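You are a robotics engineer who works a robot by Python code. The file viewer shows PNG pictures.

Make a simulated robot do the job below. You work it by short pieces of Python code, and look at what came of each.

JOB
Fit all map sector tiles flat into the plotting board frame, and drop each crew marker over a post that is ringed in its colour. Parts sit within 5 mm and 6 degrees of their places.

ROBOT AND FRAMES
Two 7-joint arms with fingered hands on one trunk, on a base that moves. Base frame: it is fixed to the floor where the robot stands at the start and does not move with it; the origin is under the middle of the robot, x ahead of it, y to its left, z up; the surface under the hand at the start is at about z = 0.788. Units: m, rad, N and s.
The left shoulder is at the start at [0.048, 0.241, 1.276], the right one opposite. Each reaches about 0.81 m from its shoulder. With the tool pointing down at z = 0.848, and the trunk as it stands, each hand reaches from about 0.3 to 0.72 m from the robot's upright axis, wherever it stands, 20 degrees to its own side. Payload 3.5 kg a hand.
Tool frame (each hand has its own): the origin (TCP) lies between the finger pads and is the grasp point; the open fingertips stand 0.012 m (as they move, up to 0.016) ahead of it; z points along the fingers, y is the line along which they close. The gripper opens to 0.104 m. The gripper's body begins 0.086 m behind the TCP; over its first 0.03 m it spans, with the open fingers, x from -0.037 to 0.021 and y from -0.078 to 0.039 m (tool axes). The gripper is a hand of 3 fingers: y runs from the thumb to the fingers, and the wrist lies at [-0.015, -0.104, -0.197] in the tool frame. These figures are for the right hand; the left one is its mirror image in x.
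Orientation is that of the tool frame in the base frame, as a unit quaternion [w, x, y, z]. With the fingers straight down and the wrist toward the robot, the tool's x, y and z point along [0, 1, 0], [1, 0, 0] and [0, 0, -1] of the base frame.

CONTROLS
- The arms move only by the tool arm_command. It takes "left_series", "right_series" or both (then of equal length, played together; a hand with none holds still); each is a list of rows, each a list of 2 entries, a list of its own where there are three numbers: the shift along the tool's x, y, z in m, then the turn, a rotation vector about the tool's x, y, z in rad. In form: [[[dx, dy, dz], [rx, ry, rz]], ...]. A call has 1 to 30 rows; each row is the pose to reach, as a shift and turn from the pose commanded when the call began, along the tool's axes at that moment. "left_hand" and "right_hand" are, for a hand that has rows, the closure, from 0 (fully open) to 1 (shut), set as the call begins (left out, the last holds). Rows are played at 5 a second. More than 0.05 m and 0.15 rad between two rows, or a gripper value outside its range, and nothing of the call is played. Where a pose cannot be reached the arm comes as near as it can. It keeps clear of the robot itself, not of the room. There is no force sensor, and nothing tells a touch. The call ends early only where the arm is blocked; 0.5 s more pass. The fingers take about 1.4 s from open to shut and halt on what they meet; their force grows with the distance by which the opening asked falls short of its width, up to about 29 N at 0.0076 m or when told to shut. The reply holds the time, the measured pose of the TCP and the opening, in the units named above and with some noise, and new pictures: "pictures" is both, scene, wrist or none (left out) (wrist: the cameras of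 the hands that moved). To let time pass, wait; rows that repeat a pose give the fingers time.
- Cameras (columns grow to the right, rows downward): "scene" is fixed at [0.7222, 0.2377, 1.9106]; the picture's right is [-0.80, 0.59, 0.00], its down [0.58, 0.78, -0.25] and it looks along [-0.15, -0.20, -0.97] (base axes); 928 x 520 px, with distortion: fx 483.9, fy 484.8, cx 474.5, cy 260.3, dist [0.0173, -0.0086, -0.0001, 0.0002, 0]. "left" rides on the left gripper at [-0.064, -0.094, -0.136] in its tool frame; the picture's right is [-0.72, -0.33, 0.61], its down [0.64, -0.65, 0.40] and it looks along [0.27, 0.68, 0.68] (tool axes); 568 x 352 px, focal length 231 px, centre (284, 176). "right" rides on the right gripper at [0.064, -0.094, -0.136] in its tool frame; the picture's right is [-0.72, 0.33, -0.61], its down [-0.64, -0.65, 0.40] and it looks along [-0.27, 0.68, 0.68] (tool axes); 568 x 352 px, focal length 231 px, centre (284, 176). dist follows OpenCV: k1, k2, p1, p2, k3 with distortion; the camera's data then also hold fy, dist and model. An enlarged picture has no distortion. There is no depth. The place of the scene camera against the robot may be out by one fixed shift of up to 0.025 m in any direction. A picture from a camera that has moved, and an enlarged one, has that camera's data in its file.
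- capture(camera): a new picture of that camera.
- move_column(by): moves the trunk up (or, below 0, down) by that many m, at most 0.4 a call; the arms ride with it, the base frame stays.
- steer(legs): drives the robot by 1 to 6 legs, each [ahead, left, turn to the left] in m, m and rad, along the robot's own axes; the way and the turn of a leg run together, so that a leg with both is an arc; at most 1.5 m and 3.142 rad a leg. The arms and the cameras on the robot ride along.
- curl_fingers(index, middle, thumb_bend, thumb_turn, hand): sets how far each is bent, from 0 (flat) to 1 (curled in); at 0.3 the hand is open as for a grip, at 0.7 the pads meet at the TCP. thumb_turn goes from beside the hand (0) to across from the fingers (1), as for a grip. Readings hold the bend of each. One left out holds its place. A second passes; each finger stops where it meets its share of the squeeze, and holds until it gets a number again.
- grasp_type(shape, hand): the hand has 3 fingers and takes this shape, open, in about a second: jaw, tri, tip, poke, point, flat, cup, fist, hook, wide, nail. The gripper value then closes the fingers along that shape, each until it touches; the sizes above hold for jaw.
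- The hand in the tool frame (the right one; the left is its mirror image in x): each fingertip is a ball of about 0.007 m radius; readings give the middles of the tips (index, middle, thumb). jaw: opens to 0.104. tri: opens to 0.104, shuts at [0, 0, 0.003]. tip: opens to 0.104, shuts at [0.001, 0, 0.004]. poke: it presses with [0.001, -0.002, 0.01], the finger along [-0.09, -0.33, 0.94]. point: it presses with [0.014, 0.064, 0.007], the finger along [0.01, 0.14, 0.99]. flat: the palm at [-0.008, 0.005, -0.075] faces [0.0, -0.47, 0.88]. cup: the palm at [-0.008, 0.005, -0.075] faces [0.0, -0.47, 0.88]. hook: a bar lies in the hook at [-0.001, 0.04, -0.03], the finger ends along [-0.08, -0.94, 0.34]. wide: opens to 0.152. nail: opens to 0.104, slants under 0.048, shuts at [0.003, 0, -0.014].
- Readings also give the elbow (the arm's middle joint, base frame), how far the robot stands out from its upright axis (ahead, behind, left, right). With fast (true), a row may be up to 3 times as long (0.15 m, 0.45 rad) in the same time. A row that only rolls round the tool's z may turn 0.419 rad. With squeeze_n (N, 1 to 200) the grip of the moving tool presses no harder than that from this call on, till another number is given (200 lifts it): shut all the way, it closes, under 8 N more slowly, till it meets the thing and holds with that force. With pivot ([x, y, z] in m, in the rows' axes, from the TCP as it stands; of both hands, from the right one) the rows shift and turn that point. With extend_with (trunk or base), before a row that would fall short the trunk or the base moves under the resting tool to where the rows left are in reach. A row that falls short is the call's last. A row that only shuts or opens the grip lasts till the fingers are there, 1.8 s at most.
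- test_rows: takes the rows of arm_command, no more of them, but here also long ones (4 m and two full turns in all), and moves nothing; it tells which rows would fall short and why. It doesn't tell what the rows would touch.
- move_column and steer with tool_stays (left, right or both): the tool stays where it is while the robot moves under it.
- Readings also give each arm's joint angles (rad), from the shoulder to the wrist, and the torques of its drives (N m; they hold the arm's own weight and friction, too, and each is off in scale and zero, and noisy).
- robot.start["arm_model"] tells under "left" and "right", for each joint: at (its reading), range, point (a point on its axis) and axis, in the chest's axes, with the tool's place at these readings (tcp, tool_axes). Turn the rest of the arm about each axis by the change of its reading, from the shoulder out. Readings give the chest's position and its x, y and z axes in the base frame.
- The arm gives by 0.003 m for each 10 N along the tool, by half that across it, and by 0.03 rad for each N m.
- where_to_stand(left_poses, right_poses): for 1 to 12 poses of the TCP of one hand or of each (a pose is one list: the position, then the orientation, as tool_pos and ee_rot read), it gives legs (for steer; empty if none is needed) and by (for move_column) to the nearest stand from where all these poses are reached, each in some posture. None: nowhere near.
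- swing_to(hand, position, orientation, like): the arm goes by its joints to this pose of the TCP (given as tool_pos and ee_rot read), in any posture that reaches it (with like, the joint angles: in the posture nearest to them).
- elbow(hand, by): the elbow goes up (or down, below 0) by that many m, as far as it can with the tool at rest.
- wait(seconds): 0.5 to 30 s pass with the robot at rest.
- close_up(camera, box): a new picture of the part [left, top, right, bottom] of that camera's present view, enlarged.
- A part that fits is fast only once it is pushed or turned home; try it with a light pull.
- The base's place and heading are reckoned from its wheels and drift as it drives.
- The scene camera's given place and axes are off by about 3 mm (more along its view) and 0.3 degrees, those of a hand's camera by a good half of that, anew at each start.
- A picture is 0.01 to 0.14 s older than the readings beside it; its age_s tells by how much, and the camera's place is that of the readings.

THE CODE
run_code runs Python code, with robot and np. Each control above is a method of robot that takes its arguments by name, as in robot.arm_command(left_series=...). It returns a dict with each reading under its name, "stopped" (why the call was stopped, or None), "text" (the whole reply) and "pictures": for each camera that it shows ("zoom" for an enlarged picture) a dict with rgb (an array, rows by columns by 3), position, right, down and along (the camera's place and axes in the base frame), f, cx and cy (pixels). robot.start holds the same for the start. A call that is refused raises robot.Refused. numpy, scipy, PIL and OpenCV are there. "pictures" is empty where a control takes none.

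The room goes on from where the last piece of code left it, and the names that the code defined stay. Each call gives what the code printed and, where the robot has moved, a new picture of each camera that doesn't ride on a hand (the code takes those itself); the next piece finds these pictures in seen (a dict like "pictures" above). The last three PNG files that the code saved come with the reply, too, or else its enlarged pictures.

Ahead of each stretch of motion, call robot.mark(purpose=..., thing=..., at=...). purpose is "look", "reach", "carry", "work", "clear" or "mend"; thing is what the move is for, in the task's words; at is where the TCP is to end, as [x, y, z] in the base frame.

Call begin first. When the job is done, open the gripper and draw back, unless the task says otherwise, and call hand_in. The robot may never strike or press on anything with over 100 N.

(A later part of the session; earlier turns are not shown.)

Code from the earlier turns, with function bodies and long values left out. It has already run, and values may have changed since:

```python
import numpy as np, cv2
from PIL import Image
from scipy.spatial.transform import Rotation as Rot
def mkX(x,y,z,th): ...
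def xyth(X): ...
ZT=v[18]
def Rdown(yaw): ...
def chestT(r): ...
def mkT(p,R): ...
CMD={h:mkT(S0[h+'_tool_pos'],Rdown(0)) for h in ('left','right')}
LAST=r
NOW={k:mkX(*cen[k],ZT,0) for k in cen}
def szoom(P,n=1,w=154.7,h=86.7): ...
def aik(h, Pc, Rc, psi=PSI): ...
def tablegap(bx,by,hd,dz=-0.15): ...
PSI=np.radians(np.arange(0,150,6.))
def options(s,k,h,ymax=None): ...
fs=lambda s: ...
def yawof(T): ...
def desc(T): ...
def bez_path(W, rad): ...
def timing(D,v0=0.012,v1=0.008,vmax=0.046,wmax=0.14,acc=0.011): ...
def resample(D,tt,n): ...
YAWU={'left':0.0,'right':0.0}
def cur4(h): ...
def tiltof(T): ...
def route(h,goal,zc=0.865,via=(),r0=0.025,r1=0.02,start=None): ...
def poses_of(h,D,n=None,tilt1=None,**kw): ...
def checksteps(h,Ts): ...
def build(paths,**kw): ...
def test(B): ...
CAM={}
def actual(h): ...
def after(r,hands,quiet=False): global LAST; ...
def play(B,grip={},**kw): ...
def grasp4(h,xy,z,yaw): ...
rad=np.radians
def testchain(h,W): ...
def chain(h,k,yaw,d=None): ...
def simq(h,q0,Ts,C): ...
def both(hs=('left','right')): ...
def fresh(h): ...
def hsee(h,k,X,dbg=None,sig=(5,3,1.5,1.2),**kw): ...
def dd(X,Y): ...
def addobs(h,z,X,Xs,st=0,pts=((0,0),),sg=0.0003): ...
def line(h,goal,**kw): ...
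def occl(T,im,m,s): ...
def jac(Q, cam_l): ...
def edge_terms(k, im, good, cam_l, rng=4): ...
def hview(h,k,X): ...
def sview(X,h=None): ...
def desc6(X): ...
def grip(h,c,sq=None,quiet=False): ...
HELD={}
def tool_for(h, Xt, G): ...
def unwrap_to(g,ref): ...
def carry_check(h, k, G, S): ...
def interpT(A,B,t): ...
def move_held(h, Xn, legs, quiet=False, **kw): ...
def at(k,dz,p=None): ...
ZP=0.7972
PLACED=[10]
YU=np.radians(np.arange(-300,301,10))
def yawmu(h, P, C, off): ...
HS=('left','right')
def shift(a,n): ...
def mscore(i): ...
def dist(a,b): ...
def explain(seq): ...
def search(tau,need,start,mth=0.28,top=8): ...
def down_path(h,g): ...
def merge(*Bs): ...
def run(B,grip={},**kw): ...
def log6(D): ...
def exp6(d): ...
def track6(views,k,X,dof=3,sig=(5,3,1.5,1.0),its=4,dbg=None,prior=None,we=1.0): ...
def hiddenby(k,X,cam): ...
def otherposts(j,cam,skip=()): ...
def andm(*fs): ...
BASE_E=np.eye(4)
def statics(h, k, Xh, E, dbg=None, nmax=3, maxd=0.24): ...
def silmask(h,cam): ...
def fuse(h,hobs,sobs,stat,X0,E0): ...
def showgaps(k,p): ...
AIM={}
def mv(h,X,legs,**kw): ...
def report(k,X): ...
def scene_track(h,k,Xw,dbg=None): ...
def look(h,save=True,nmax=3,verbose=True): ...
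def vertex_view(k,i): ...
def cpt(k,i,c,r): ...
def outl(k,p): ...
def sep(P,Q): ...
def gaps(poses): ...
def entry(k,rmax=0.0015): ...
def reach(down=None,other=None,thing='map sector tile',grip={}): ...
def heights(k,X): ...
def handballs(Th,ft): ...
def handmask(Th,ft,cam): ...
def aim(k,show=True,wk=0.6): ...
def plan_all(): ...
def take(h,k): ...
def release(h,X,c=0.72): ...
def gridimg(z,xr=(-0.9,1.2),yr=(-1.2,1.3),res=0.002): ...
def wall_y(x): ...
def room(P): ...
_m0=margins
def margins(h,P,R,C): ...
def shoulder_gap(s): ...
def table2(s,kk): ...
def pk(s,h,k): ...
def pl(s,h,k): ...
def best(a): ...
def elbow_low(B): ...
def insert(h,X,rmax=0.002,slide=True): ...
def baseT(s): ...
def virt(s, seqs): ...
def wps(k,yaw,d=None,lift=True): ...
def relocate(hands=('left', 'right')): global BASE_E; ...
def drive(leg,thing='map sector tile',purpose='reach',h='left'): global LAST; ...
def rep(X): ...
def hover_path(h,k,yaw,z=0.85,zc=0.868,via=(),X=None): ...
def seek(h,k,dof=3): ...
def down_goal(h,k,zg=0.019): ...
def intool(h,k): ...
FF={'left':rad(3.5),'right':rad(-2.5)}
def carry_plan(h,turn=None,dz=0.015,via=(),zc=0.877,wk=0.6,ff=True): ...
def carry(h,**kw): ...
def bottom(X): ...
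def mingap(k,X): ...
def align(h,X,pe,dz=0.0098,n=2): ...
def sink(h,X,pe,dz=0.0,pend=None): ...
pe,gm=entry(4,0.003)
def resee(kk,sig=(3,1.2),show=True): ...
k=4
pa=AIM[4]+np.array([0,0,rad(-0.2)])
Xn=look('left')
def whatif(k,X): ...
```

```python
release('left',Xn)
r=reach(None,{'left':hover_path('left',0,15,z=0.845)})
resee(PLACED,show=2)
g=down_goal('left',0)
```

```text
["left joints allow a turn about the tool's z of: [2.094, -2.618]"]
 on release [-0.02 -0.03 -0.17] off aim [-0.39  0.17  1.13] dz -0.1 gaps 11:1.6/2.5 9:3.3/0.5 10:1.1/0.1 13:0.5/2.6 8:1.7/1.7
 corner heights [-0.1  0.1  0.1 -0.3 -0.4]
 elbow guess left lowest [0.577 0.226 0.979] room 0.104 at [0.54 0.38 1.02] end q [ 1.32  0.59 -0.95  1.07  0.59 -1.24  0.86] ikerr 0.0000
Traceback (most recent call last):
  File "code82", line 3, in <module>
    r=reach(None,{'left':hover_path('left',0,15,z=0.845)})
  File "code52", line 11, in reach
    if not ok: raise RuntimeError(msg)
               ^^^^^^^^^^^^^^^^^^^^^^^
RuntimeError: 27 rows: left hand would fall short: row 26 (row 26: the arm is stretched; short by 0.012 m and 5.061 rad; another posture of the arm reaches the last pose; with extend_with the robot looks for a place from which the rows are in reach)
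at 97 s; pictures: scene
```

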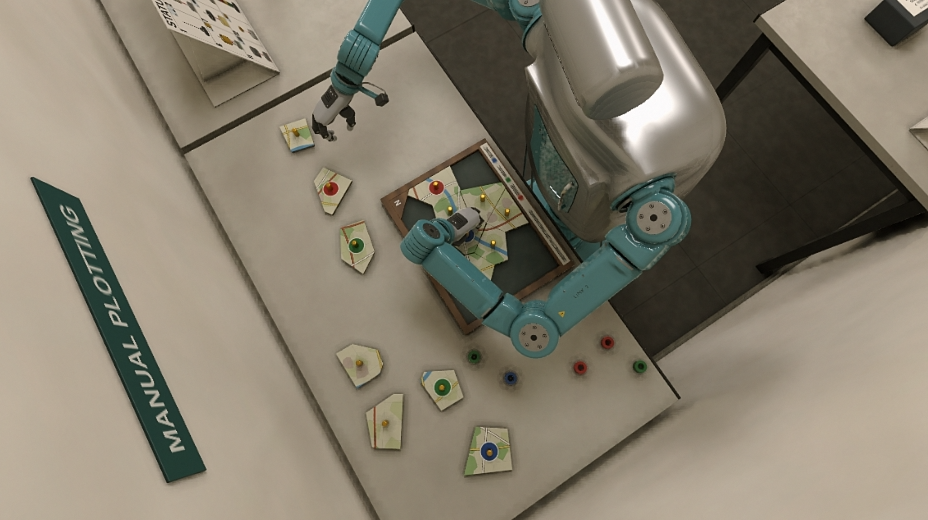

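```python
def rows_of(T0,Ts):
    out=[];prev=np.zeros(3)
    for T in Ts:
        D=np.linalg.inv(T0)@T;w=Rot.from_matrix(D[:3,:3]).as_rotvec();n=np.linalg.norm(w)
        if n>1e-6:
            w2=w*(1-2*np.pi/n)
            if np.linalg.norm(w2-prev)<np.linalg.norm(w-prev): w=w2
        out.append([D[:3,3].round(5).tolist(),w.round(5).tolist()]);prev=w
    return out
def test(B):
    n=len(next(iter(B.values()))[0]);idx=np.unique(np.linspace(0,n-1,min(n,30)).round().astype(int))
    r=robot.test_rows(**{h+'_series':rows_of(CMD[h],[B[h][0][i] for i in idx]) for h in B})
    ok=r['text'].startswith('every row');return ok,'%d rows: '%n+'\n'.join(l for l in r['text'].split('\n') if 'fingertips' not in l)
def play(B,grip={},**kw):
    n=len(next(iter(B.values()))[0]);nch=-(-n//30);cuts=np.linspace(0,n,nch+1).round().astype(int)
    for i0,i1 in zip(cuts,cuts[1:]):
        a={h+'_series':rows_of(CMD[h],B[h][0][i0:i1]) for h in B};a.update({h+'_hand':float(c) for h,c in grip.items()})
        r=robot.arm_command(**a,**kw)
        for h in B: CMD[h]=B[h][0][i1-1].copy()
        if r['stopped']: break
    for h in B: YAWU[h]=B[h][1][3]
    after(r,list(B))
    if r['stopped'] or 'short' in r['text']: raise RuntimeError('stopped: %s'%r['stopped'])
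    return r
def virt(s,seqs):
    Bn=BASE_E@baseT(LAST['robot x, y, heading']);M=np.linalg.inv(BASE_E)@Bn@np.linalg.inv(baseT(s));dy=xyth(M)[2];a={}
    for h,W in seqs.items():
        rows=[];p=cur4(h)
        for w in W:
            w=np.array([*(M@[w[0],w[1],w[2],1])[:3],w[3]+dy]);n=int(max(1,np.ceil(abs(w[3]-p[3])/0.7),np.ceil(np.linalg.norm(w[:3]-p[:3])/0.2)))
            rows+=[p+(w-p)*t for t in np.linspace(0,1,n+1)[1:]];p=w
        a[h]=rows_of(CMD[h],[mkT(q[:3],Rdown(q[3])) for q in rows])
    n=max(len(x) for x in a.values());a={h+'_series':x+[x[-1]]*(n-len(x)) for h,x in a.items()}
    r=robot.test_rows(**a);return '%d rows: '%n+' '.join(l for l in r['text'].split('\n') if 'fingertips' not in l)[:330]
r=reach(None,{'left':hover_path('left',0,10,z=0.845)})
resee(PLACED,show=2)
g=down_goal('left',0)
```

```text
elbow guess left lowest [0.577 0.226 0.979] room 0.105 at [0.54 0.38 1.02] end q [ 1.31  0.61 -0.95  1.08  0.65 -1.2   0.77] ikerr 0.0000
left [0.9373 0.192  0.8454] yaw 10.16 tilt [0.02 0.06] err [-0.3 -0.2  0.4] gap 0.03 elbow [0.5792, 0.307, 1.0219] q [1.31, 0.61, -0.94, 1.08, 0.64, -1.2, 0.76]
["left joints allow a turn about the tool's z of: [1.047, -0.873]"]
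 tile 10 moved [-0.    0.02  0.01] off target [-0.62 -0.16 -0.32] [(0.97, 0.98, 0.1)] 
 tile 12 moved [-0.  0. -0.] off target [-0.87 -0.64 -0.11] [(0.97, 0.995, 0.07)] 
 tile 8 moved [-0.    0.03 -0.  ] off target [ 1.02  0.37 -0.75] [(0.96, 0.992, 0.08)] 
 tile 13 moved [-0.04 -0.06  0.02] off target [-0.55 -1.5  -0.39] [(0.98, 0.988, 0.11)] 
 tile 9 moved [-0. -0.  0.] off target [ 0.77  0.22 -0.92] [(0.97, 0.98, 0.06)] 
 tile 11 moved [0.02 0.06 0.  ] off target [ 0.17 -0.27 -0.3 ] [(1.0, 0.994, 0.1)] 
 tile 4 moved [-0.08 -0.06  0.01] off target [-0.35 -1.23  1.08] [(0.97, 0.995, 0.11)] 
 hand cam vs scene [ 0.18 -0.36 -0.06] [(0.77, 0.897, 0.05)]
at 103 s; pictures: scene, 702_zoom.png, 703_zoom.png, 705_zoom.png
```

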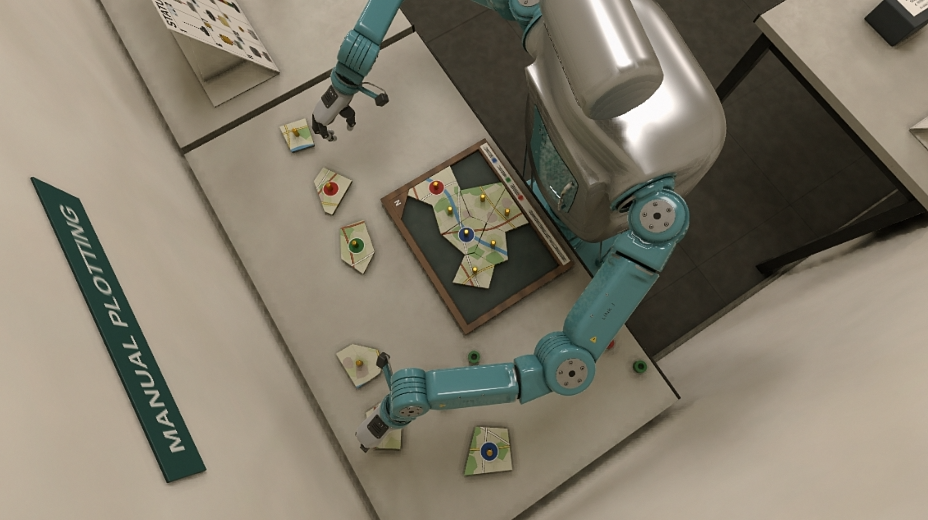

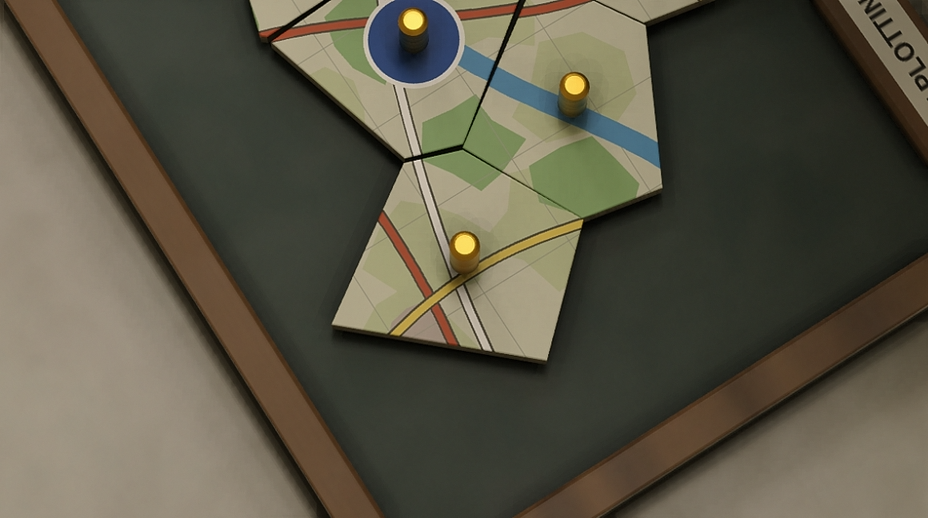

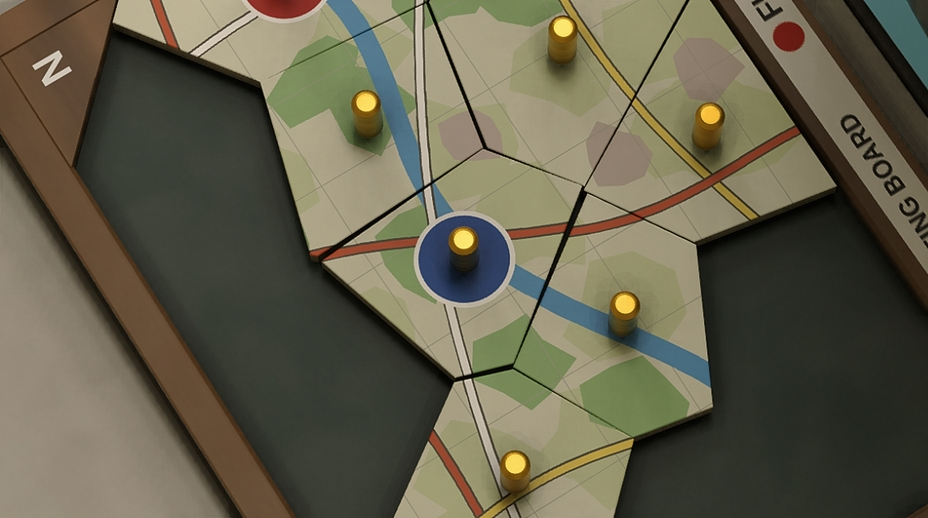

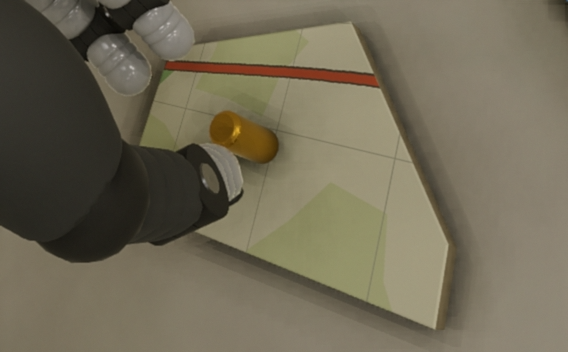

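```python
def small(): Image.open('a.png').save('view.png')
r=reach(('left',g));Xn=take('left',0);FF['left']=rad(3)
Xn=carry('left');print(LAST['left_fingertips']);pe,gm=entry(0,0.003);small()
```

```text
elbow guess left lowest [0.577 0.299 1.011] room 0.177 at [0.58 0.3  1.02] end q [ 1.26  0.59 -0.95  1.02  0.62 -1.11  0.77] ikerr 0.0000
left [0.9395 0.1918 0.8074] yaw 10.01 tilt [0.01 0.06] err [ 1.4 -0.2 -0.8] gap 0.03 elbow [0.5736, 0.2995, 1.0064] q [1.26, 0.58, -0.95, 1.02, 0.61, -1.12, 0.77]
["left joints allow a turn about the tool's z of: [0.873, -0.873]"]
 post in tool [ 1.9  1.2 19.6] [ 2.35 -0.33 -0.2 ] z 787.8 [(0.54, 0.854, 0.05)]
["left joints allow a turn about the tool's z of: [0.873, -0.873]"]
 gap 0.0044 [[-0.0066, 0.0066, 0.004], [0.0105, 0.007, 0.004], [-0.0002, -0.011, 0.0026]] t 2.0
 in tool [  1.57   0.09 -19.12] th -100.22 tilt [0.38 0.12] [(0.57, 0.931, 0.03)] | scene [-2.03  0.48 -0.11] [(0.11, 0.663, 0.02)] NOT used | statics []
 FUSED [939.31 190.69 788.03] th -0.31 tilt [-0.17  0.43] sd [1.66 1.66 1.12 0.38 0.31 0.25] maxres 0.0 cam err [-0. -0. -0.]
 aim 0 [ 0.05 -0.22 -0.09] least later gaps [(0.84, 3, 8), (0.87, 3, 7), (0.91, 2, 12)]
 gaps 11:1.1/0.8 4:0.8/2.3 F:0.9/0.7 13:2.5/2.5
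 goal [ 0.6199 -0.0363  0.8313] yaw -139.4 clear (np.float64(7.0), 'tile 4')
 elbow guess left lowest [0.577 0.261 0.987] room 0.116 at [0.55 0.37 1.02] end q [ 1.22  0.46 -1.09  1.58  1.68 -1.55 -1.21] ikerr 0.0000
left [ 0.6192 -0.0373  0.8338] yaw -139.28 tilt [0.3 0.2] err [-0.7 -1.1  2.5] gap 0.0029 elbow [0.5767, 0.2607, 0.9877] q [1.22, 0.45, -1.09, 1.57, 1.69, -1.55, -1.21]
["left joints allow a turn about the tool's z of: [2.094, -2.443]"]
 in tool [  2.49   0.21 -19.39] th -98.02 tilt [ 1.85 -0.19] [(0.51, 0.968, 0.04)] | scene [ 0.32 17.65 -1.52] [(0.17, 0.972, 0)] NOT used | statics [(4, (0.78, 0.984, 0.07)), (11, (0.97, 0.977, 0.07)), (13, (0.49, 0.983, 0.13))]
 FUSED [620.93 -40.99 812.14] th -147.36 tilt [ 1.23 -1.34] sd [0.15 0.13 0.27 0.29 0.22 0.11] maxres 2.5 cam err [ 0.2  0.3 -2.5]
 off aim [ 0.23 -1.7  -0.63] dz 14.9 gaps 11:2.4/2.9 4:0.3/2.6 F:1.1/-0.4 13:1.3/1.3
 corner heights [14.4 17.1 16.6 14.4 13.1]
[[-0.0066, 0.0066, 0.004], [0.0117, 0.0057, 0.0041], [-0.0002, -0.011, 0.0026]]
 entry [ 0.29 -0.68  0.09] gaps 11:1.9/1.5 4:1.1/2.4 F:0.4/0.4 13:2.2/2.2
at 112 s; pictures: scene
```

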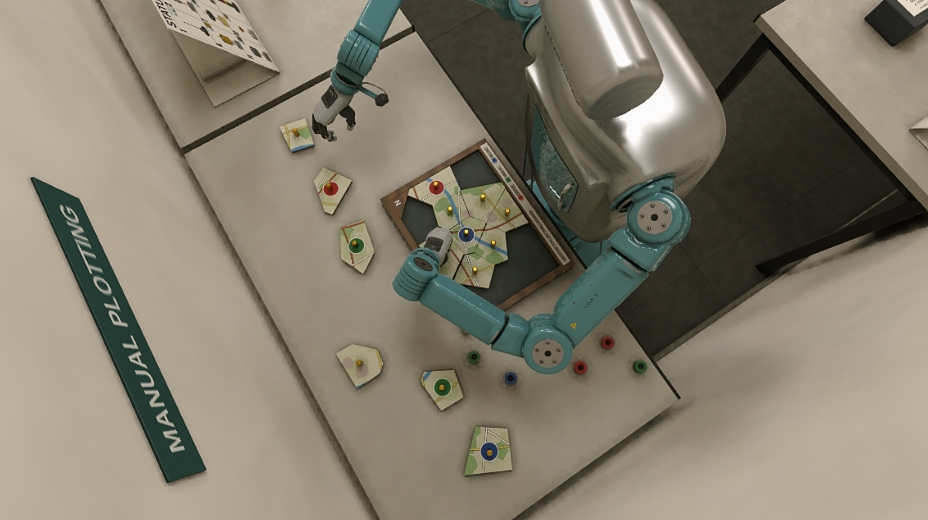

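```python
Xn=align('left',Xn,pe)
if mingap(0,Xn)>0.0004: Xn=sink('left',Xn,pe)
small()
```

```text
left [ 0.6187 -0.0356  0.8268] yaw -138.86 tilt [-1.26  1.23] err [-1.6 -0.7  0.7] gap 0.0029 elbow [0.5731, 0.2688, 0.9842] q [1.2, 0.47, -1.08, 1.57, 1.7, -1.54, -1.24]
["left joints allow a turn about the tool's z of: [2.094, -2.443]"]
 in tool [  2.44   0.23 -19.25] th -98.02 tilt [ 1.89 -0.22] [(0.51, 0.966, 0.05)] | scene [0.06 0.33 0.02] [(0.33, 0.978, 0.08)] used | statics [(11, (0.97, 0.977, 0.08)), (4, (0.79, 0.984, 0.08)), (13, (0.48, 0.984, 0.13))]
 FUSED [620.82 -39.51 806.36] th -146.90 tilt [-0.18 -0.35] sd [0.1  0.08 0.26 0.28 0.21 0.08] maxres 1.6 cam err [ 0.7  0.1 -1.3]
 off entry [-0.18  0.47 -0.26] min gap 0.8
 off aim [ 0.11 -0.21 -0.18] dz 9.2 gaps 11:1.2/1.2 4:0.8/2.5 F:0.9/0.3 13:2.4/2.4
 corner heights [9.5 9.2 9.1 8.8 9.1]
left [ 0.6202 -0.035   0.8177] yaw -138.27 tilt [-0.96  1.6 ] err [-0.2 -0.3  0.7] gap 0.0041 elbow [0.57, 0.2656, 0.978] q [1.19, 0.46, -1.08, 1.55, 1.69, -1.53, -1.25]
["left joints allow a turn about the tool's z of: [2.094, -2.443]"]
 in tool [  2.74   0.36 -19.17] th -97.91 tilt [2.23 0.18] [(0.51, 0.948, 0.05)] | scene [-0.07  0.2   0.09] [(0.34, 0.977, 0.09)] used | statics [(11, (0.96, 0.98, 0.07)), (4, (0.83, 0.984, 0.08)), (13, (0.47, 0.984, 0.12))]
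 FUSED [620.95 -38.88 797.71] th -146.24 tilt [0.68 0.05] sd [0.1  0.08 0.27 0.31 0.21 0.08] maxres 1.4 cam err [-0.6  0.2 -0.7]
 off aim [0.24 0.41 0.49] dz 0.5 gaps 11:1.1/0.2 4:1.5/2.4 F:0.2/1.0 13:3.1/3.1
 corner heights [-0.2  1.2  1.2  0.8 -0.1]
at 114 s; pictures: scene
```

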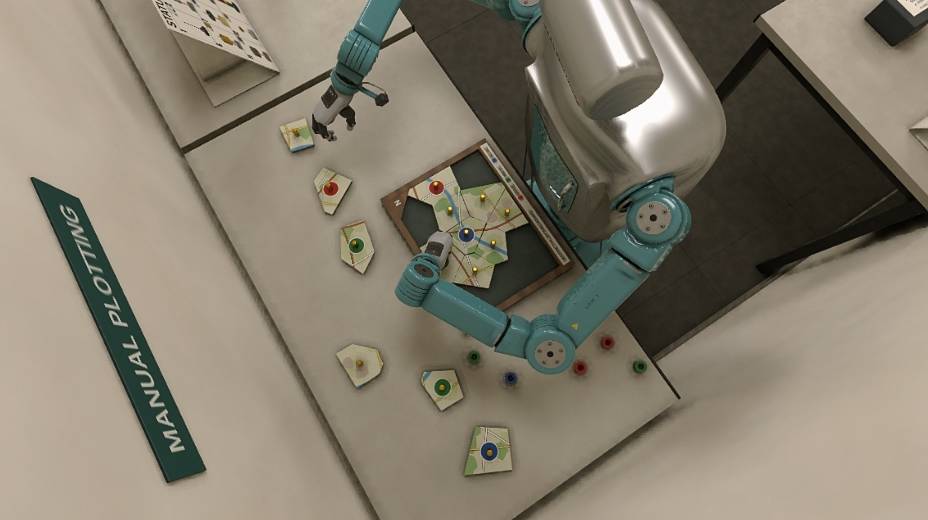

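```python
release('left',Xn)
Bn=baseT(LAST['robot x, y, heading']);hd=LAST['robot x, y, heading'][2]
def relpose(a,b,z,yaw): return [*(Bn@[a,b,z,1])[:3],hd+rad(yaw)]
for a,b,z,yw in ((0.43,0.2,0.875,-20),(0.43,0.2,0.875,-50),(0.45,0.17,0.875,-40),(0.46,0.16,0.875,-10),(0.42,0.22,0.875,-70)):
    B=build({'left':route('left',relpose(a,b,z,yw),zc=0.872,r0=0.022)},v0=0.008);s=simq('left',LAST['left_joint angles'],B['left'][0],chestT(LAST))
    el=np.linalg.inv(Bn)@[*s[-1][1],1]
    print((a,b,yw),test(B)[0],'elbow rel',el[:3].round(3),s[-1][0].round(2),'wall gaps at 40/50 deg',[round(float(room((baseT(S)@el)[:3]))-0.055,3) for S in ((0.138,0,rad(40)),(0.129,-0.04,rad(50)))])
for S in [(0.138,0,rad(40)),(0.129,-0.04,rad(50)),(0.16,-0.02,rad(22)),(0.168,0.0,rad(15))]:
    print(fs(S),'gap %.3f'%tablegap(*S),[(k,best(np.minimum(pk(S,'right',k),pl(S,'right',k)))) for k in (3,1,6)],'T2 pick',best(pk(S,'right',2)))
```

```text
["left joints allow a turn about the tool's z of: [2.094, -2.443]"]
 on release [ 0.2   0.22 -0.42] off aim [0.45 0.64 0.07] dz -0.5 gaps 11:0.8/0.4 4:1.5/2.8 F:0.4/0.3 13:3.3/3.3
 corner heights [-1.6 -0.7 -0.3  0.7 -0.3]
(0.43, 0.2, -20) True elbow rel [0.215 0.495 1.015] [ 0.94  1.07 -0.87  2.45  0.8  -1.38  0.85] wall gaps at 40/50 deg [-0.002, 0.078]
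(0.43, 0.2, -50) True elbow rel [0.204 0.508 1.034] [ 0.97  1.15 -0.86  2.29  1.23 -1.09  0.15] wall gaps at 40/50 deg [-0.003, 0.08]
(0.45, 0.17, -40) True elbow rel [0.237 0.482 1.012] [ 1.02  0.99 -0.9   2.29  1.01 -1.23  0.44] wall gaps at 40/50 deg [-0.007, 0.069]
(0.46, 0.16, -10) True elbow rel [0.269 0.443 0.985] [ 1.03  0.81 -0.96  2.35  0.65 -1.62  1.03] wall gaps at 40/50 deg [-0.001, 0.066]
(0.42, 0.22, -70) True elbow rel [0.196 0.514 1.043] [ 0.97  1.19 -0.83  2.17  1.58 -1.1  -0.41] wall gaps at 40/50 deg [-0.002, 0.083]
(0.138,0.000,40) gap 0.030 [(3, '0.25@120'), (1, '0.44@70'), (6, '0.25@100')] T2 pick 0.37@40
(0.129,-0.040,50) gap 0.030 [(3, '0.22@120'), (1, '0.46@80'), (6, '0.23@100')] T2 pick 0.46@40
(0.160,-0.020,22) gap 0.025 [(3, '0.40@80'), (1, '0.51@40'), (6, '0.46@120')] T2 pick -1.00@-300
(0.168,0.000,15) gap 0.027 [(3, '0.40@70'), (1, '0.43@20'), (6, '0.45@110')] T2 pick -1.00@-300
at 115 s; pictures: scene
```

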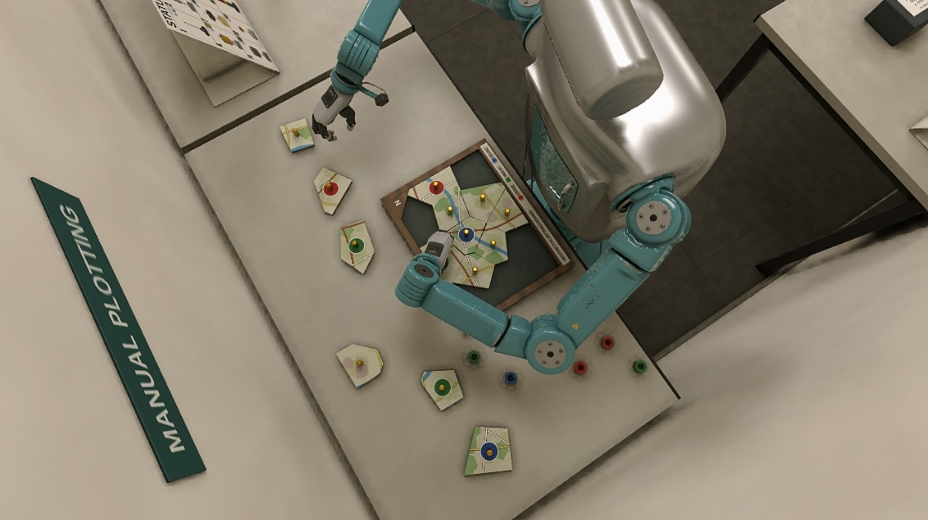

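```python
for hd_ in (15,22,30):
    for by in (-0.06,-0.1,-0.14):
        S=(round(tablegap(0,by,rad(hd_))-0.028,3),by,rad(hd_));o={k:options(S,k,'right') for k in (5,6,3,1)}
        print(fs(S),{k:(('%.2f %d>%d'%o[k][0]) if o[k] else None) for k in o})
for S in [(0.124,-0.08,rad(60)),(0.124,-0.1,rad(62)),(0.122,-0.12,rad(70)),(0.129,-0.04,rad(50))]:
    a=pk(S,'right',2);print(fs(S),'gap %.3f'%tablegap(*S),{int(round(np.degrees(y))):round(float(m),2) for y,m in zip(YU,a) if m>0.1})
for S in [(0.135,-0.24,rad(30)),(0.137,-0.21,rad(30)),(0.14,-0.22,rad(26))]:
    a=pl(S,'right',2);print(fs(S),'place T2',{int(round(np.degrees(y))):round(float(m),2) for y,m in zip(YU,a) if m>0.1},options(S,7,'right')[:3])
```

```text
(0.163,-0.060,15) {5: '0.47 0>191', 6: '0.36 140>18', 3: '0.06 40>132', 1: None}
(0.161,-0.100,15) {5: '0.50 0>191', 6: '0.43 140>18', 3: None, 1: None}
(0.158,-0.140,15) {5: '0.52 -10>181', 6: '0.41 150>28', 3: None, 1: None}
(0.154,-0.060,22) {5: '0.43 10>201', 6: '0.31 160>38', 3: '0.36 50>142', 1: '0.37 20>108'}
(0.152,-0.100,22) {5: '0.46 10>201', 6: '0.38 150>28', 3: None, 1: None}
(0.150,-0.140,22) {5: '0.48 10>201', 6: '0.45 140>18', 3: None, 1: None}
(0.145,-0.060,30) {5: '0.38 10>201', 6: '0.25 170>48', 3: '0.40 80>172', 1: '0.54 40>128'}
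(0.143,-0.100,30) {5: '0.42 20>211', 6: '0.31 160>38', 3: '0.37 50>142', 1: '0.44 20>108'}
(0.141,-0.140,30) {5: '0.43 20>211', 6: '0.38 160>38', 3: None, 1: '0.07 20>108'}
(0.124,-0.080,60) gap 0.030 {10: 0.3, 20: 0.43, 30: 0.5, 40: 0.52, 50: 0.51, 60: 0.46, 70: 0.36, 80: 0.17}
(0.124,-0.100,62) gap 0.029 {10: 0.14, 20: 0.32, 30: 0.4, 40: 0.44, 50: 0.43, 60: 0.37, 70: 0.25}
(0.122,-0.120,70) gap 0.030 {0: 0.15, 10: 0.36, 20: 0.48, 30: 0.54, 40: 0.57, 50: 0.56, 60: 0.51, 70: 0.41, 80: 0.25}
(0.129,-0.040,50) gap 0.030 {10: 0.19, 20: 0.35, 30: 0.43, 40: 0.46, 50: 0.44, 60: 0.38, 70: 0.26}
(0.135,-0.240,30) place T2 {20: 0.11, 30: 0.17, 40: 0.23, 50: 0.29, 60: 0.34, 70: 0.39, 80: 0.43, 90: 0.47, 100: 0.49, 110: 0.51, 120: 0.51, 130: 0.51, 140: 0.5, 150: 0.48, 160: 0.44, 170: 0.39, 180: 0.35, 190: 0.26, 200: 0.13} [(np.float64(0.29), 160, 82), (np.float64(0.28), 150, 72), (np.float64(0.23), 170, 92)]
(0.137,-0.210,30) place T2 {40: 0.15, 50: 0.2, 60: 0.25, 70: 0.3, 80: 0.33, 90: 0.36, 100: 0.38, 110: 0.39, 120: 0.4, 130: 0.39, 140: 0.38, 150: 0.36, 160: 0.33, 170: 0.3, 180: 0.25, 190: 0.13} [(np.float64(0.25), 160, 82), (np.float64(0.21), 150, 72), (np.float64(0.19), 170, 92)]
(0.140,-0.220,26) place T2 {20: 0.11, 30: 0.17, 40: 0.23, 50: 0.29, 60: 0.34, 70: 0.39, 80: 0.43, 90: 0.46, 100: 0.48, 110: 0.5, 120: 0.5, 130: 0.5, 140: 0.48, 150: 0.45, 160: 0.41, 170: 0.38, 180: 0.29, 190: 0.15} [(np.float64(0.3), 160, 82), (np.float64(0.28), 150, 72), (np.float64(0.23), 170, 92)]
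at 115 s; pictures: none, as the robot has not moved
```

```python
X,info=seek('right',5);print(dd(X,rep(NOW[5])),info['v'])
r=reach(None,{'right':hover_path('right',5,-35,z=ZT+0.019,X=X),'left':route('left',relpose(0.47,0.23,0.875,-8),zc=0.872,r0=0.022)})
resee([0,11,4,13]);Xn=take('right',5)
B,g=carry_plan('right',turn=191);print(test(B))
```

```text
[ 0.28  0.5  -0.08] [(0.74, 0.979, 0.09)]
 elbow guess right lowest [ 0.481 -0.34   1.011] room 0.293 at [ 0.39 -0.49  1.04] end q [ 1.37  0.15 -1.36  1.29  0.51 -1.54  1.5 ] ikerr 0.0000
 elbow guess left lowest [0.575 0.264 0.985] room 0.063 at [0.49 0.42 1.02] end q [ 0.97  1.04 -0.86  2.33  0.76 -1.43  0.95] ikerr 0.0000
right [ 0.775  -0.1888  0.8076] yaw -35.07 tilt [-0.04 -0.07] err [ 2.1 -1.5 -0.6] gap 0.0261 elbow [0.4804, -0.338, 1.0107] q [1.36, 0.15, -1.35, 1.29, 0.5, -1.54, 1.49]
left [0.6791 0.1175 0.8742] yaw -20.02 tilt [-0.21 -0.02] err [-1.   0.6 -0.8] gap 0.0302 elbow [0.4924, 0.4232, 1.0154] q [0.97, 1.05, -0.86, 2.33, 0.76, -1.42, 0.95]
["left joints allow a turn about the tool's z of: [3.84, -1.745]", "right joints allow a turn about the tool's z of: [0.873, -2.094]"]
 tile 0 moved [0.   0.37 0.25] off target [0.5  0.79 0.23] [(0.98, 0.991, 0.14)] 
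 post in tool [-2.5 -1.1 18.3] [ 0.62 -0.41  0.05] z 789.3 [(0.55, 0.927, 0.03)]
["right joints allow a turn about the tool's z of: [0.873, -2.094]"]
 gap 0.0029 [[0.0063, 0.0079, 0.0037], [-0.011, 0.008, 0.004], [0.0005, -0.0104, 0.0033]] t 1.6
 in tool [ -2.72   0.68 -17.93] th -54.65 tilt [0.38 0.06] [(0.63, 0.961, 0.05)] | scene [-0.03  0.19  0.02] [(0.47, 0.981, 0.07)] used | statics []
 FUSED [ 771.67 -192.48  788.92] th 0.10 tilt [0.2  0.31] sd [0.08 0.28 0.74 0.17 0.18 0.08] maxres 0.4 cam err [-0.4  0.1 -0.4]
 aim 5 [-0.22  0.38 -0.32] least later gaps [(0.83, 3, 8), (0.86, 0, 6), (0.87, 3, 7)]
 gaps 0:1.9/1.3 13:0.8/0.8 12:2.2/2.0 cut:1.6/1.4 F:1.2/0.8 4:4.2/4.2
 goal [ 0.6096 -0.1498  0.8301] yaw 158.3 clear (np.float64(9.0), 'tile 0')
 elbow guess right lowest [ 0.482 -0.341  1.014] room 0.294 at [ 0.44 -0.45  1.04] end q [ 1.46  0.16 -1.37  1.15  1.83 -1.83 -1.93] ikerr 0.0000
(True, '30 rows: every row is in reach')
at 121 s; pictures: scene, a.png
```

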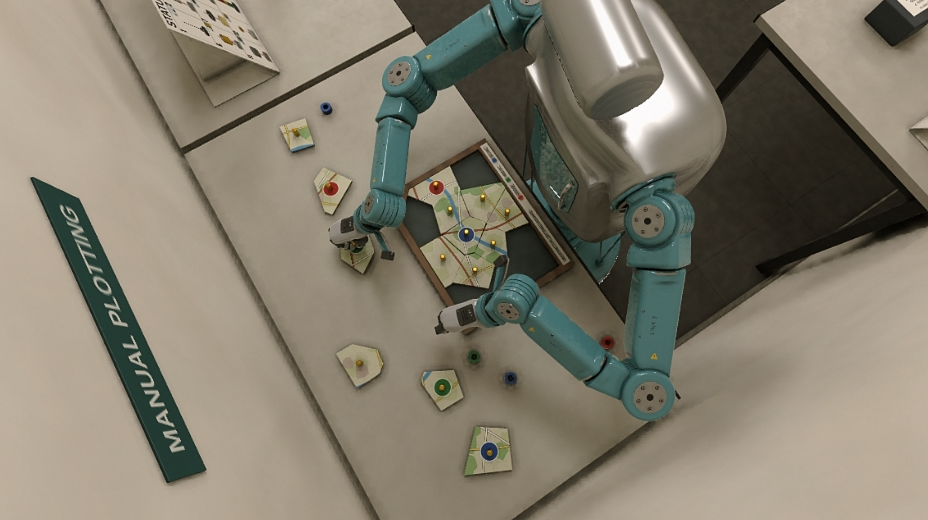

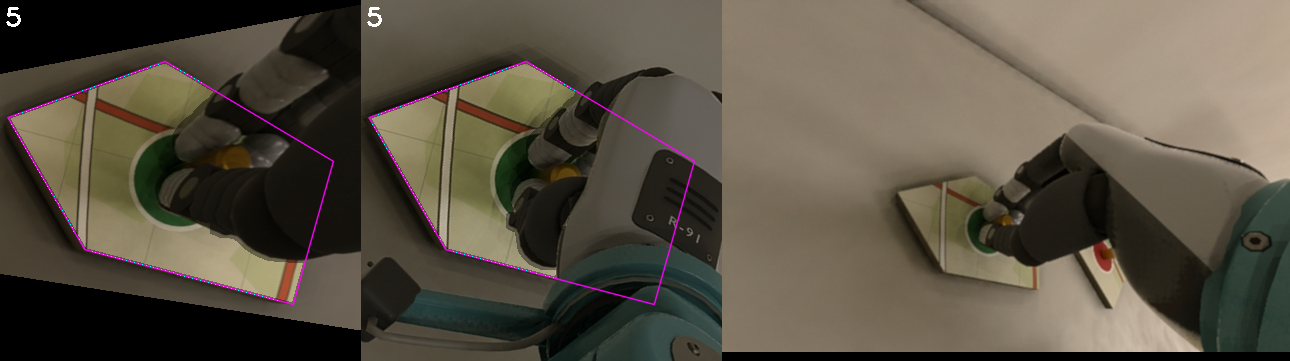

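```python
Xn=carry('right',turn=191);print(LAST['right_fingertips']);pe,gm=entry(5,0.002)
Xn=align('right',Xn,pe);small()
```

```text
aim 5 [-0.22  0.38 -0.32] least later gaps [(0.83, 3, 8), (0.86, 0, 6), (0.87, 3, 7)]
 gaps 0:1.9/1.3 13:0.8/0.8 12:2.2/2.0 cut:1.6/1.4 F:1.2/0.8 4:4.2/4.2
 goal [ 0.6096 -0.1498  0.8301] yaw 158.3 clear (np.float64(9.0), 'tile 0')
 elbow guess right lowest [ 0.482 -0.341  1.014] room 0.294 at [ 0.44 -0.45  1.04] end q [ 1.46  0.16 -1.37  1.15  1.83 -1.83 -1.93] ikerr 0.0000
right [ 0.6098 -0.1522  0.8286] yaw 158.31 tilt [0.11 0.04] err [ 0.2 -2.3 -1.5] gap 0.0032 elbow [0.4923, -0.3445, 1.0493] q [1.51, 0.17, -1.47, 1.14, 1.91, -1.78, -1.96]
["right joints allow a turn about the tool's z of: [4.363, -1.396]"]
 in tool [ -3.12   1.1  -18.  ] th -53.43 tilt [1.62 0.12] [(0.59, 0.963, 0.08)] | scene [-0.05 -0.14 -0.03] [(0.45, 0.934, 0.28)] used | statics [(13, (0.41, 0.89, 0.06)), (12, (0.89, 0.954, 0.21)), (10, (0.84, 0.846, 0.1))]
 FUSED [ 609.08 -149.12  811.05] th -165.22 tilt [-0.31 -1.51] sd [0.08 0.08 0.19 0.14 0.14 0.07] maxres 1.9 cam err [-2.4  2.2  0.5]
 off aim [-1.7   0.29  3.77] dz 13.8 gaps 0:-0.5/2.8 13:1.1/-4.0 12:0.3/4.5 cut:-0.6/3.1 F:1.0/6.3 4:3.6/3.6
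 corner heights [14.1 15.  14.5 12.9 12.8]
[[0.0059, 0.0074, 0.0042], [-0.011, 0.008, 0.004], [0.0005, -0.0104, 0.0033]]
 entry [ 0.34 -0.07 -0.  ] gaps 0:2.0/1.4 13:1.2/1.1 12:2.5/2.2 cut:1.4/1.1 F:0.9/0.5 4:4.6/4.6
right [ 0.6132 -0.1506  0.8256] yaw 154.58 tilt [0.31 1.61] err [ 1.2 -0.2 -0.4] gap 0.0032 elbow [0.4936, -0.3422, 1.0473] q [1.5, 0.16, -1.46, 1.1, 1.92, -1.77, -1.93]
["right joints allow a turn about the tool's z of: [4.363, -1.396]"]
 in tool [ -3.14   1.22 -18.01] th -53.43 tilt [1.77 0.01] [(0.6, 0.962, 0.06)] | scene [ 0.01  0.12 -0.03] [(0.44, 0.946, 0.09)] used | statics [(13, (0.46, 0.873, 0.07)), (12, (0.89, 0.951, 0.19)), (10, (0.9, 0.818, 0.1))]
 FUSED [ 610.78 -149.46  807.27] th -168.95 tilt [-0.37  0.  ] sd [0.08 0.08 0.19 0.14 0.14 0.07] maxres 2.5 cam err [-3.8  0.5 -0.2]
 off entry [-0.34  0.03  0.04] min gap 0.8
 off aim [-0.   -0.04  0.04] dz 10.1 gaps 0:1.9/1.4 13:0.8/0.7 12:2.2/2.0 cut:1.6/1.4 F:1.2/0.9 4:4.2/4.2
 corner heights [10.5 10.3  9.7  9.7 10.2]
at 128 s; pictures: scene
```

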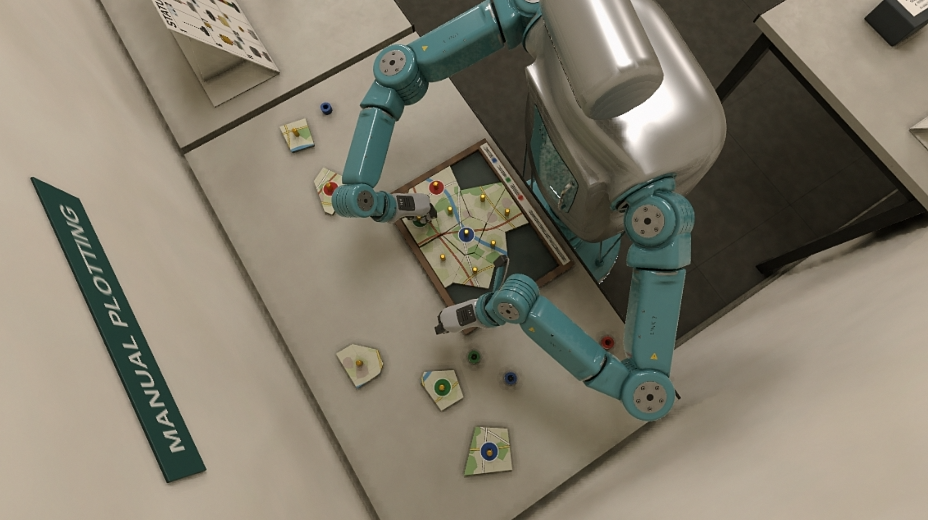

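```python
Xn=sink('right',Xn,pe,pend=pe);small()
```

```text
right [ 0.6129 -0.152   0.8161] yaw 154.68 tilt [0.61 1.33] err [ 0.5 -1.5  0.1] gap 0.0035 elbow [0.4909, -0.3431, 1.0398] q [1.48, 0.16, -1.47, 1.09, 1.91, -1.76, -1.95]
["right joints allow a turn about the tool's z of: [4.363, -1.222]"]
 in tool [ -3.12   0.95 -17.78] th -53.00 tilt [ 1.61 -0.02] [(0.6, 0.966, 0.07)] | scene [ 0.06  0.24 -0.03] [(0.45, 0.938, 0.11)] used | statics [(13, (0.5, 0.872, 0.07)), (12, (0.91, 0.952, 0.13)), (10, (0.9, 0.764, 0.1))]
 FUSED [ 611.34 -149.49  797.53] th -168.49 tilt [ 0.04 -0.15] sd [0.07 0.08 0.18 0.14 0.13 0.07] maxres 2.0 cam err [-2.9  1.5 -0.7]
 off aim [ 0.55 -0.07  0.5 ] dz 0.3 gaps 0:1.6/1.6 13:1.6/0.9 12:2.6/2.9 cut:0.7/1.0 F:0.4/0.8 4:4.3/4.3
 corner heights [0.2 0.4 0.5 0.3 0.2]
at 130 s; pictures: scene
```

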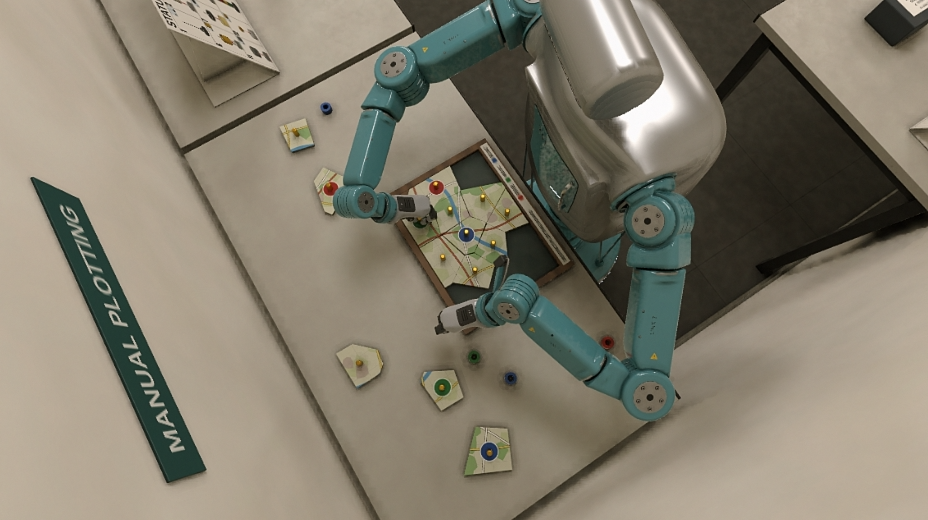

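```python
release('right',Xn)
S2=(0.144,-0.075,rad(29));print('gap',tablegap(*S2))
for y3,y1 in ((80,40),(65,30)): print(y3,y1,virt(S2,{'right':[[0.72,0.0,0.875,rad(150)]]+wps(3,y3)+wps(1,y1)}))
C=chestT(LAST);T=CMD['left'];m,Q,ez=_m0('left',T[None,:3,3],T[None,:3,:3],C);_,E,W,_=aik('left',(T[None,:3,3]-C[:3,3])@C[:3,:3],C[:3,:3].T@T[None,:3,:3])
Bn=baseT(LAST['robot x, y, heading'])
for i in range(2,14):
    e=(np.linalg.inv(Bn)@C@[*E[0,i],1])[:3];print(round(np.degrees(PSI[i])),e.round(3),'radius %.3f'%np.hypot(*e[:2]),Q[0,i,0].round(2))
```

```text
["right joints allow a turn about the tool's z of: [4.363, -1.222]"]
 on release [-0.13  0.09  0.28] off aim [0.43 0.02 0.78] dz 0.2 gaps 0:1.4/1.6 13:1.6/0.5 12:2.5/3.1 cut:0.6/1.2 F:0.4/1.2 4:3.9/3.9
 corner heights [0.  0.1 0.3 0.3 0.1]
gap 0.029531824423599362
80 40 22 rows: every row is in reach
65 30 23 rows: every row is in reach
12 [0.204 0.305 0.851] radius 0.367 [ 0.49  0.22 -0.04  2.33  0.29 -1.94  0.11]
18 [0.204 0.33  0.858] radius 0.388 [ 0.5   0.31 -0.09  2.33  0.36 -1.91  0.21]
24 [0.204 0.355 0.867] radius 0.409 [ 0.51  0.4  -0.14  2.33  0.42 -1.87  0.31]
30 [0.205 0.379 0.88 ] radius 0.430 [ 0.53  0.49 -0.2   2.33  0.48 -1.83  0.4 ]
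36 [0.206 0.401 0.894] radius 0.451 [ 0.56  0.58 -0.26  2.33  0.54 -1.78  0.49]
42 [0.208 0.422 0.911] radius 0.470 [ 0.59  0.67 -0.33  2.33  0.59 -1.73  0.57]
48 [0.21  0.44  0.929] radius 0.488 [ 0.63  0.76 -0.41  2.33  0.63 -1.67  0.66]
54 [0.213 0.457 0.95 ] radius 0.504 [ 0.69  0.84 -0.5   2.33  0.67 -1.61  0.74]
60 [0.216 0.471 0.972] radius 0.519 [ 0.77  0.92 -0.61  2.33  0.71 -1.55  0.81]
66 [0.22  0.483 0.995] radius 0.531 [ 0.87  0.99 -0.74  2.33  0.74 -1.48  0.89]
72 [0.224 0.493 1.02 ] radius 0.541 [ 1.    1.06 -0.9   2.33  0.76 -1.41  0.96]
78 [0.228 0.5   1.045] radius 0.549 [ 1.16  1.11 -1.09  2.33  0.78 -1.34  1.03]
at 131 s; pictures: scene
```

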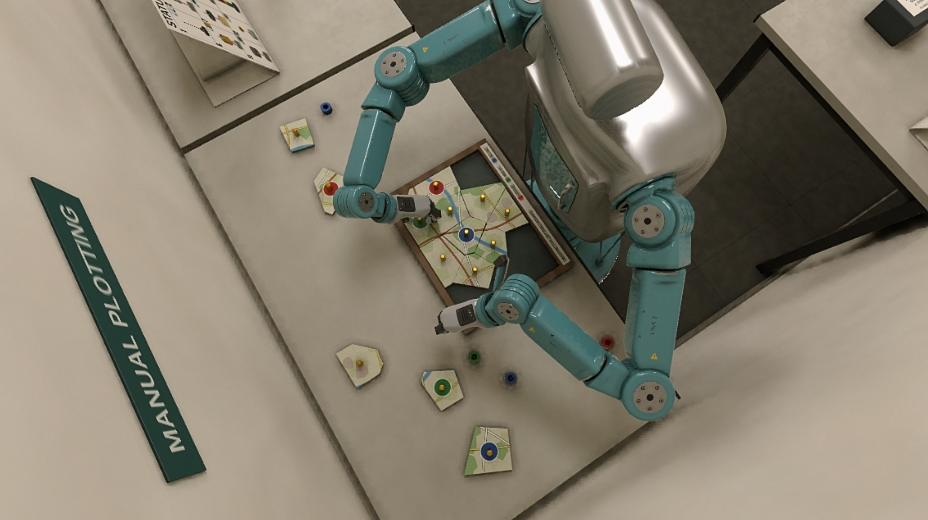

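```python
def Varc(th): return np.eye(2) if abs(th)<1e-6 else np.array([[np.sin(th),-(1-np.cos(th))],[1-np.cos(th),np.sin(th)]])/th
def basenow():
    C=chestT(LAST);hd=np.arctan2(-C[0,1],C[1,1]);return BASE_E@baseT((*LAST['robot x, y, heading'][:2],hd))
def leg_to(S):
    d=xyth(np.linalg.inv(basenow())@baseT(S));return np.array([*np.linalg.solve(Varc(d[2]),d[:2]),d[2]])
def drive_check(leg):
    B0=basenow();pts={}
    for h in HS:
        A=actual(h);pts[h+' elbow']=(np.r_[LAST[h+'_elbow'],1],0.058);pts[h+' fingers']=(A@[0,0.045,-0.03,1],0.025);pts[h+' tcp']=(A@[0,0,0,1],0.07 if h in HELD else 0.03)
        pts[h+' wrist']=(A@[0,-0.104,-0.197,1],0.06);pts[h+' cam']=(A@[0.07 if h=='right' else -0.07,-0.1,-0.14,1],0.03)
    w={n:9 for n in pts};tg=9
    for t in np.linspace(0,1,21):
        Bt=B0@baseT((*(Varc(leg[2]*t)@leg[:2]*t),leg[2]*t));tg=min(tg,tablegap(*xyth(Bt)));M=Bt@np.linalg.inv(B0)@BASE_E
        for n,(p,r_) in pts.items(): w[n]=min(w[n],float(room((M@p)[:3]))-r_)
    print(' leg',leg.round(3),'table gap %.3f'%tg,{n:round(x,3) for n,x in w.items() if x<0.12},'end',xyth(Bt).round(3));return min(tg,min(w.values()))
def asif(S,w):
    M=np.linalg.inv(BASE_E)@basenow()@np.linalg.inv(baseT(S));return np.array([*(M@[w[0],w[1],w[2],1])[:3],w[3]+xyth(M)[2]])
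g=asif(S2,[*NOW[3][:2,3],0.87,rad(75)]);print(g)
B=build({'right':route('right',g,zc=0.872,r0=0.022)},v0=0.008);elbow_low(B)
robot.mark(purpose='reach',thing='map sector tile',at=g[:3].round(3).tolist());run(B)
r=robot.elbow(hand='left',by=-0.10);after(r,['left'])
resee([5,0,13,12]);leg=leg_to(S2);drive_check(leg)
```

```text
[ 0.84544061 -0.22701997  0.87        0.59237456]
 elbow guess right lowest [ 0.491 -0.349  1.047] room 0.324 at [ 0.48 -0.38  1.08] end q [ 1.64  0.22 -1.49  0.76  1.65 -0.89 -0.34] ikerr 0.0000
right [ 0.8471 -0.2265  0.8682] yaw 34.11 tilt [-0.06  0.17] err [ 1.7  0.5 -1.8] gap 0.0287 elbow [0.4965, -0.3584, 1.0887] q [1.65, 0.21, -1.52, 0.75, 1.68, -0.89, -0.35]
["right joints allow a turn about the tool's z of: [1.571, -0.175]"]
left [0.6802 0.1165 0.8754] yaw -20.23 tilt [-0.26  0.2 ] err [ 0.1 -0.4  0.4] gap 0.0302 elbow [0.4664, 0.3652, 0.918] q [0.6, 0.71, -0.36, 2.33, 0.62, -1.7, 0.61]
 leg [-0.038 -0.061  0.719] table gap 0.030 {'left elbow': 0.081, 'right fingers': 0.119} end [ 0.144 -0.075  0.506]
at 136 s; pictures: scene, 823_zoom.png, 824_zoom.png, 825_zoom.png
```

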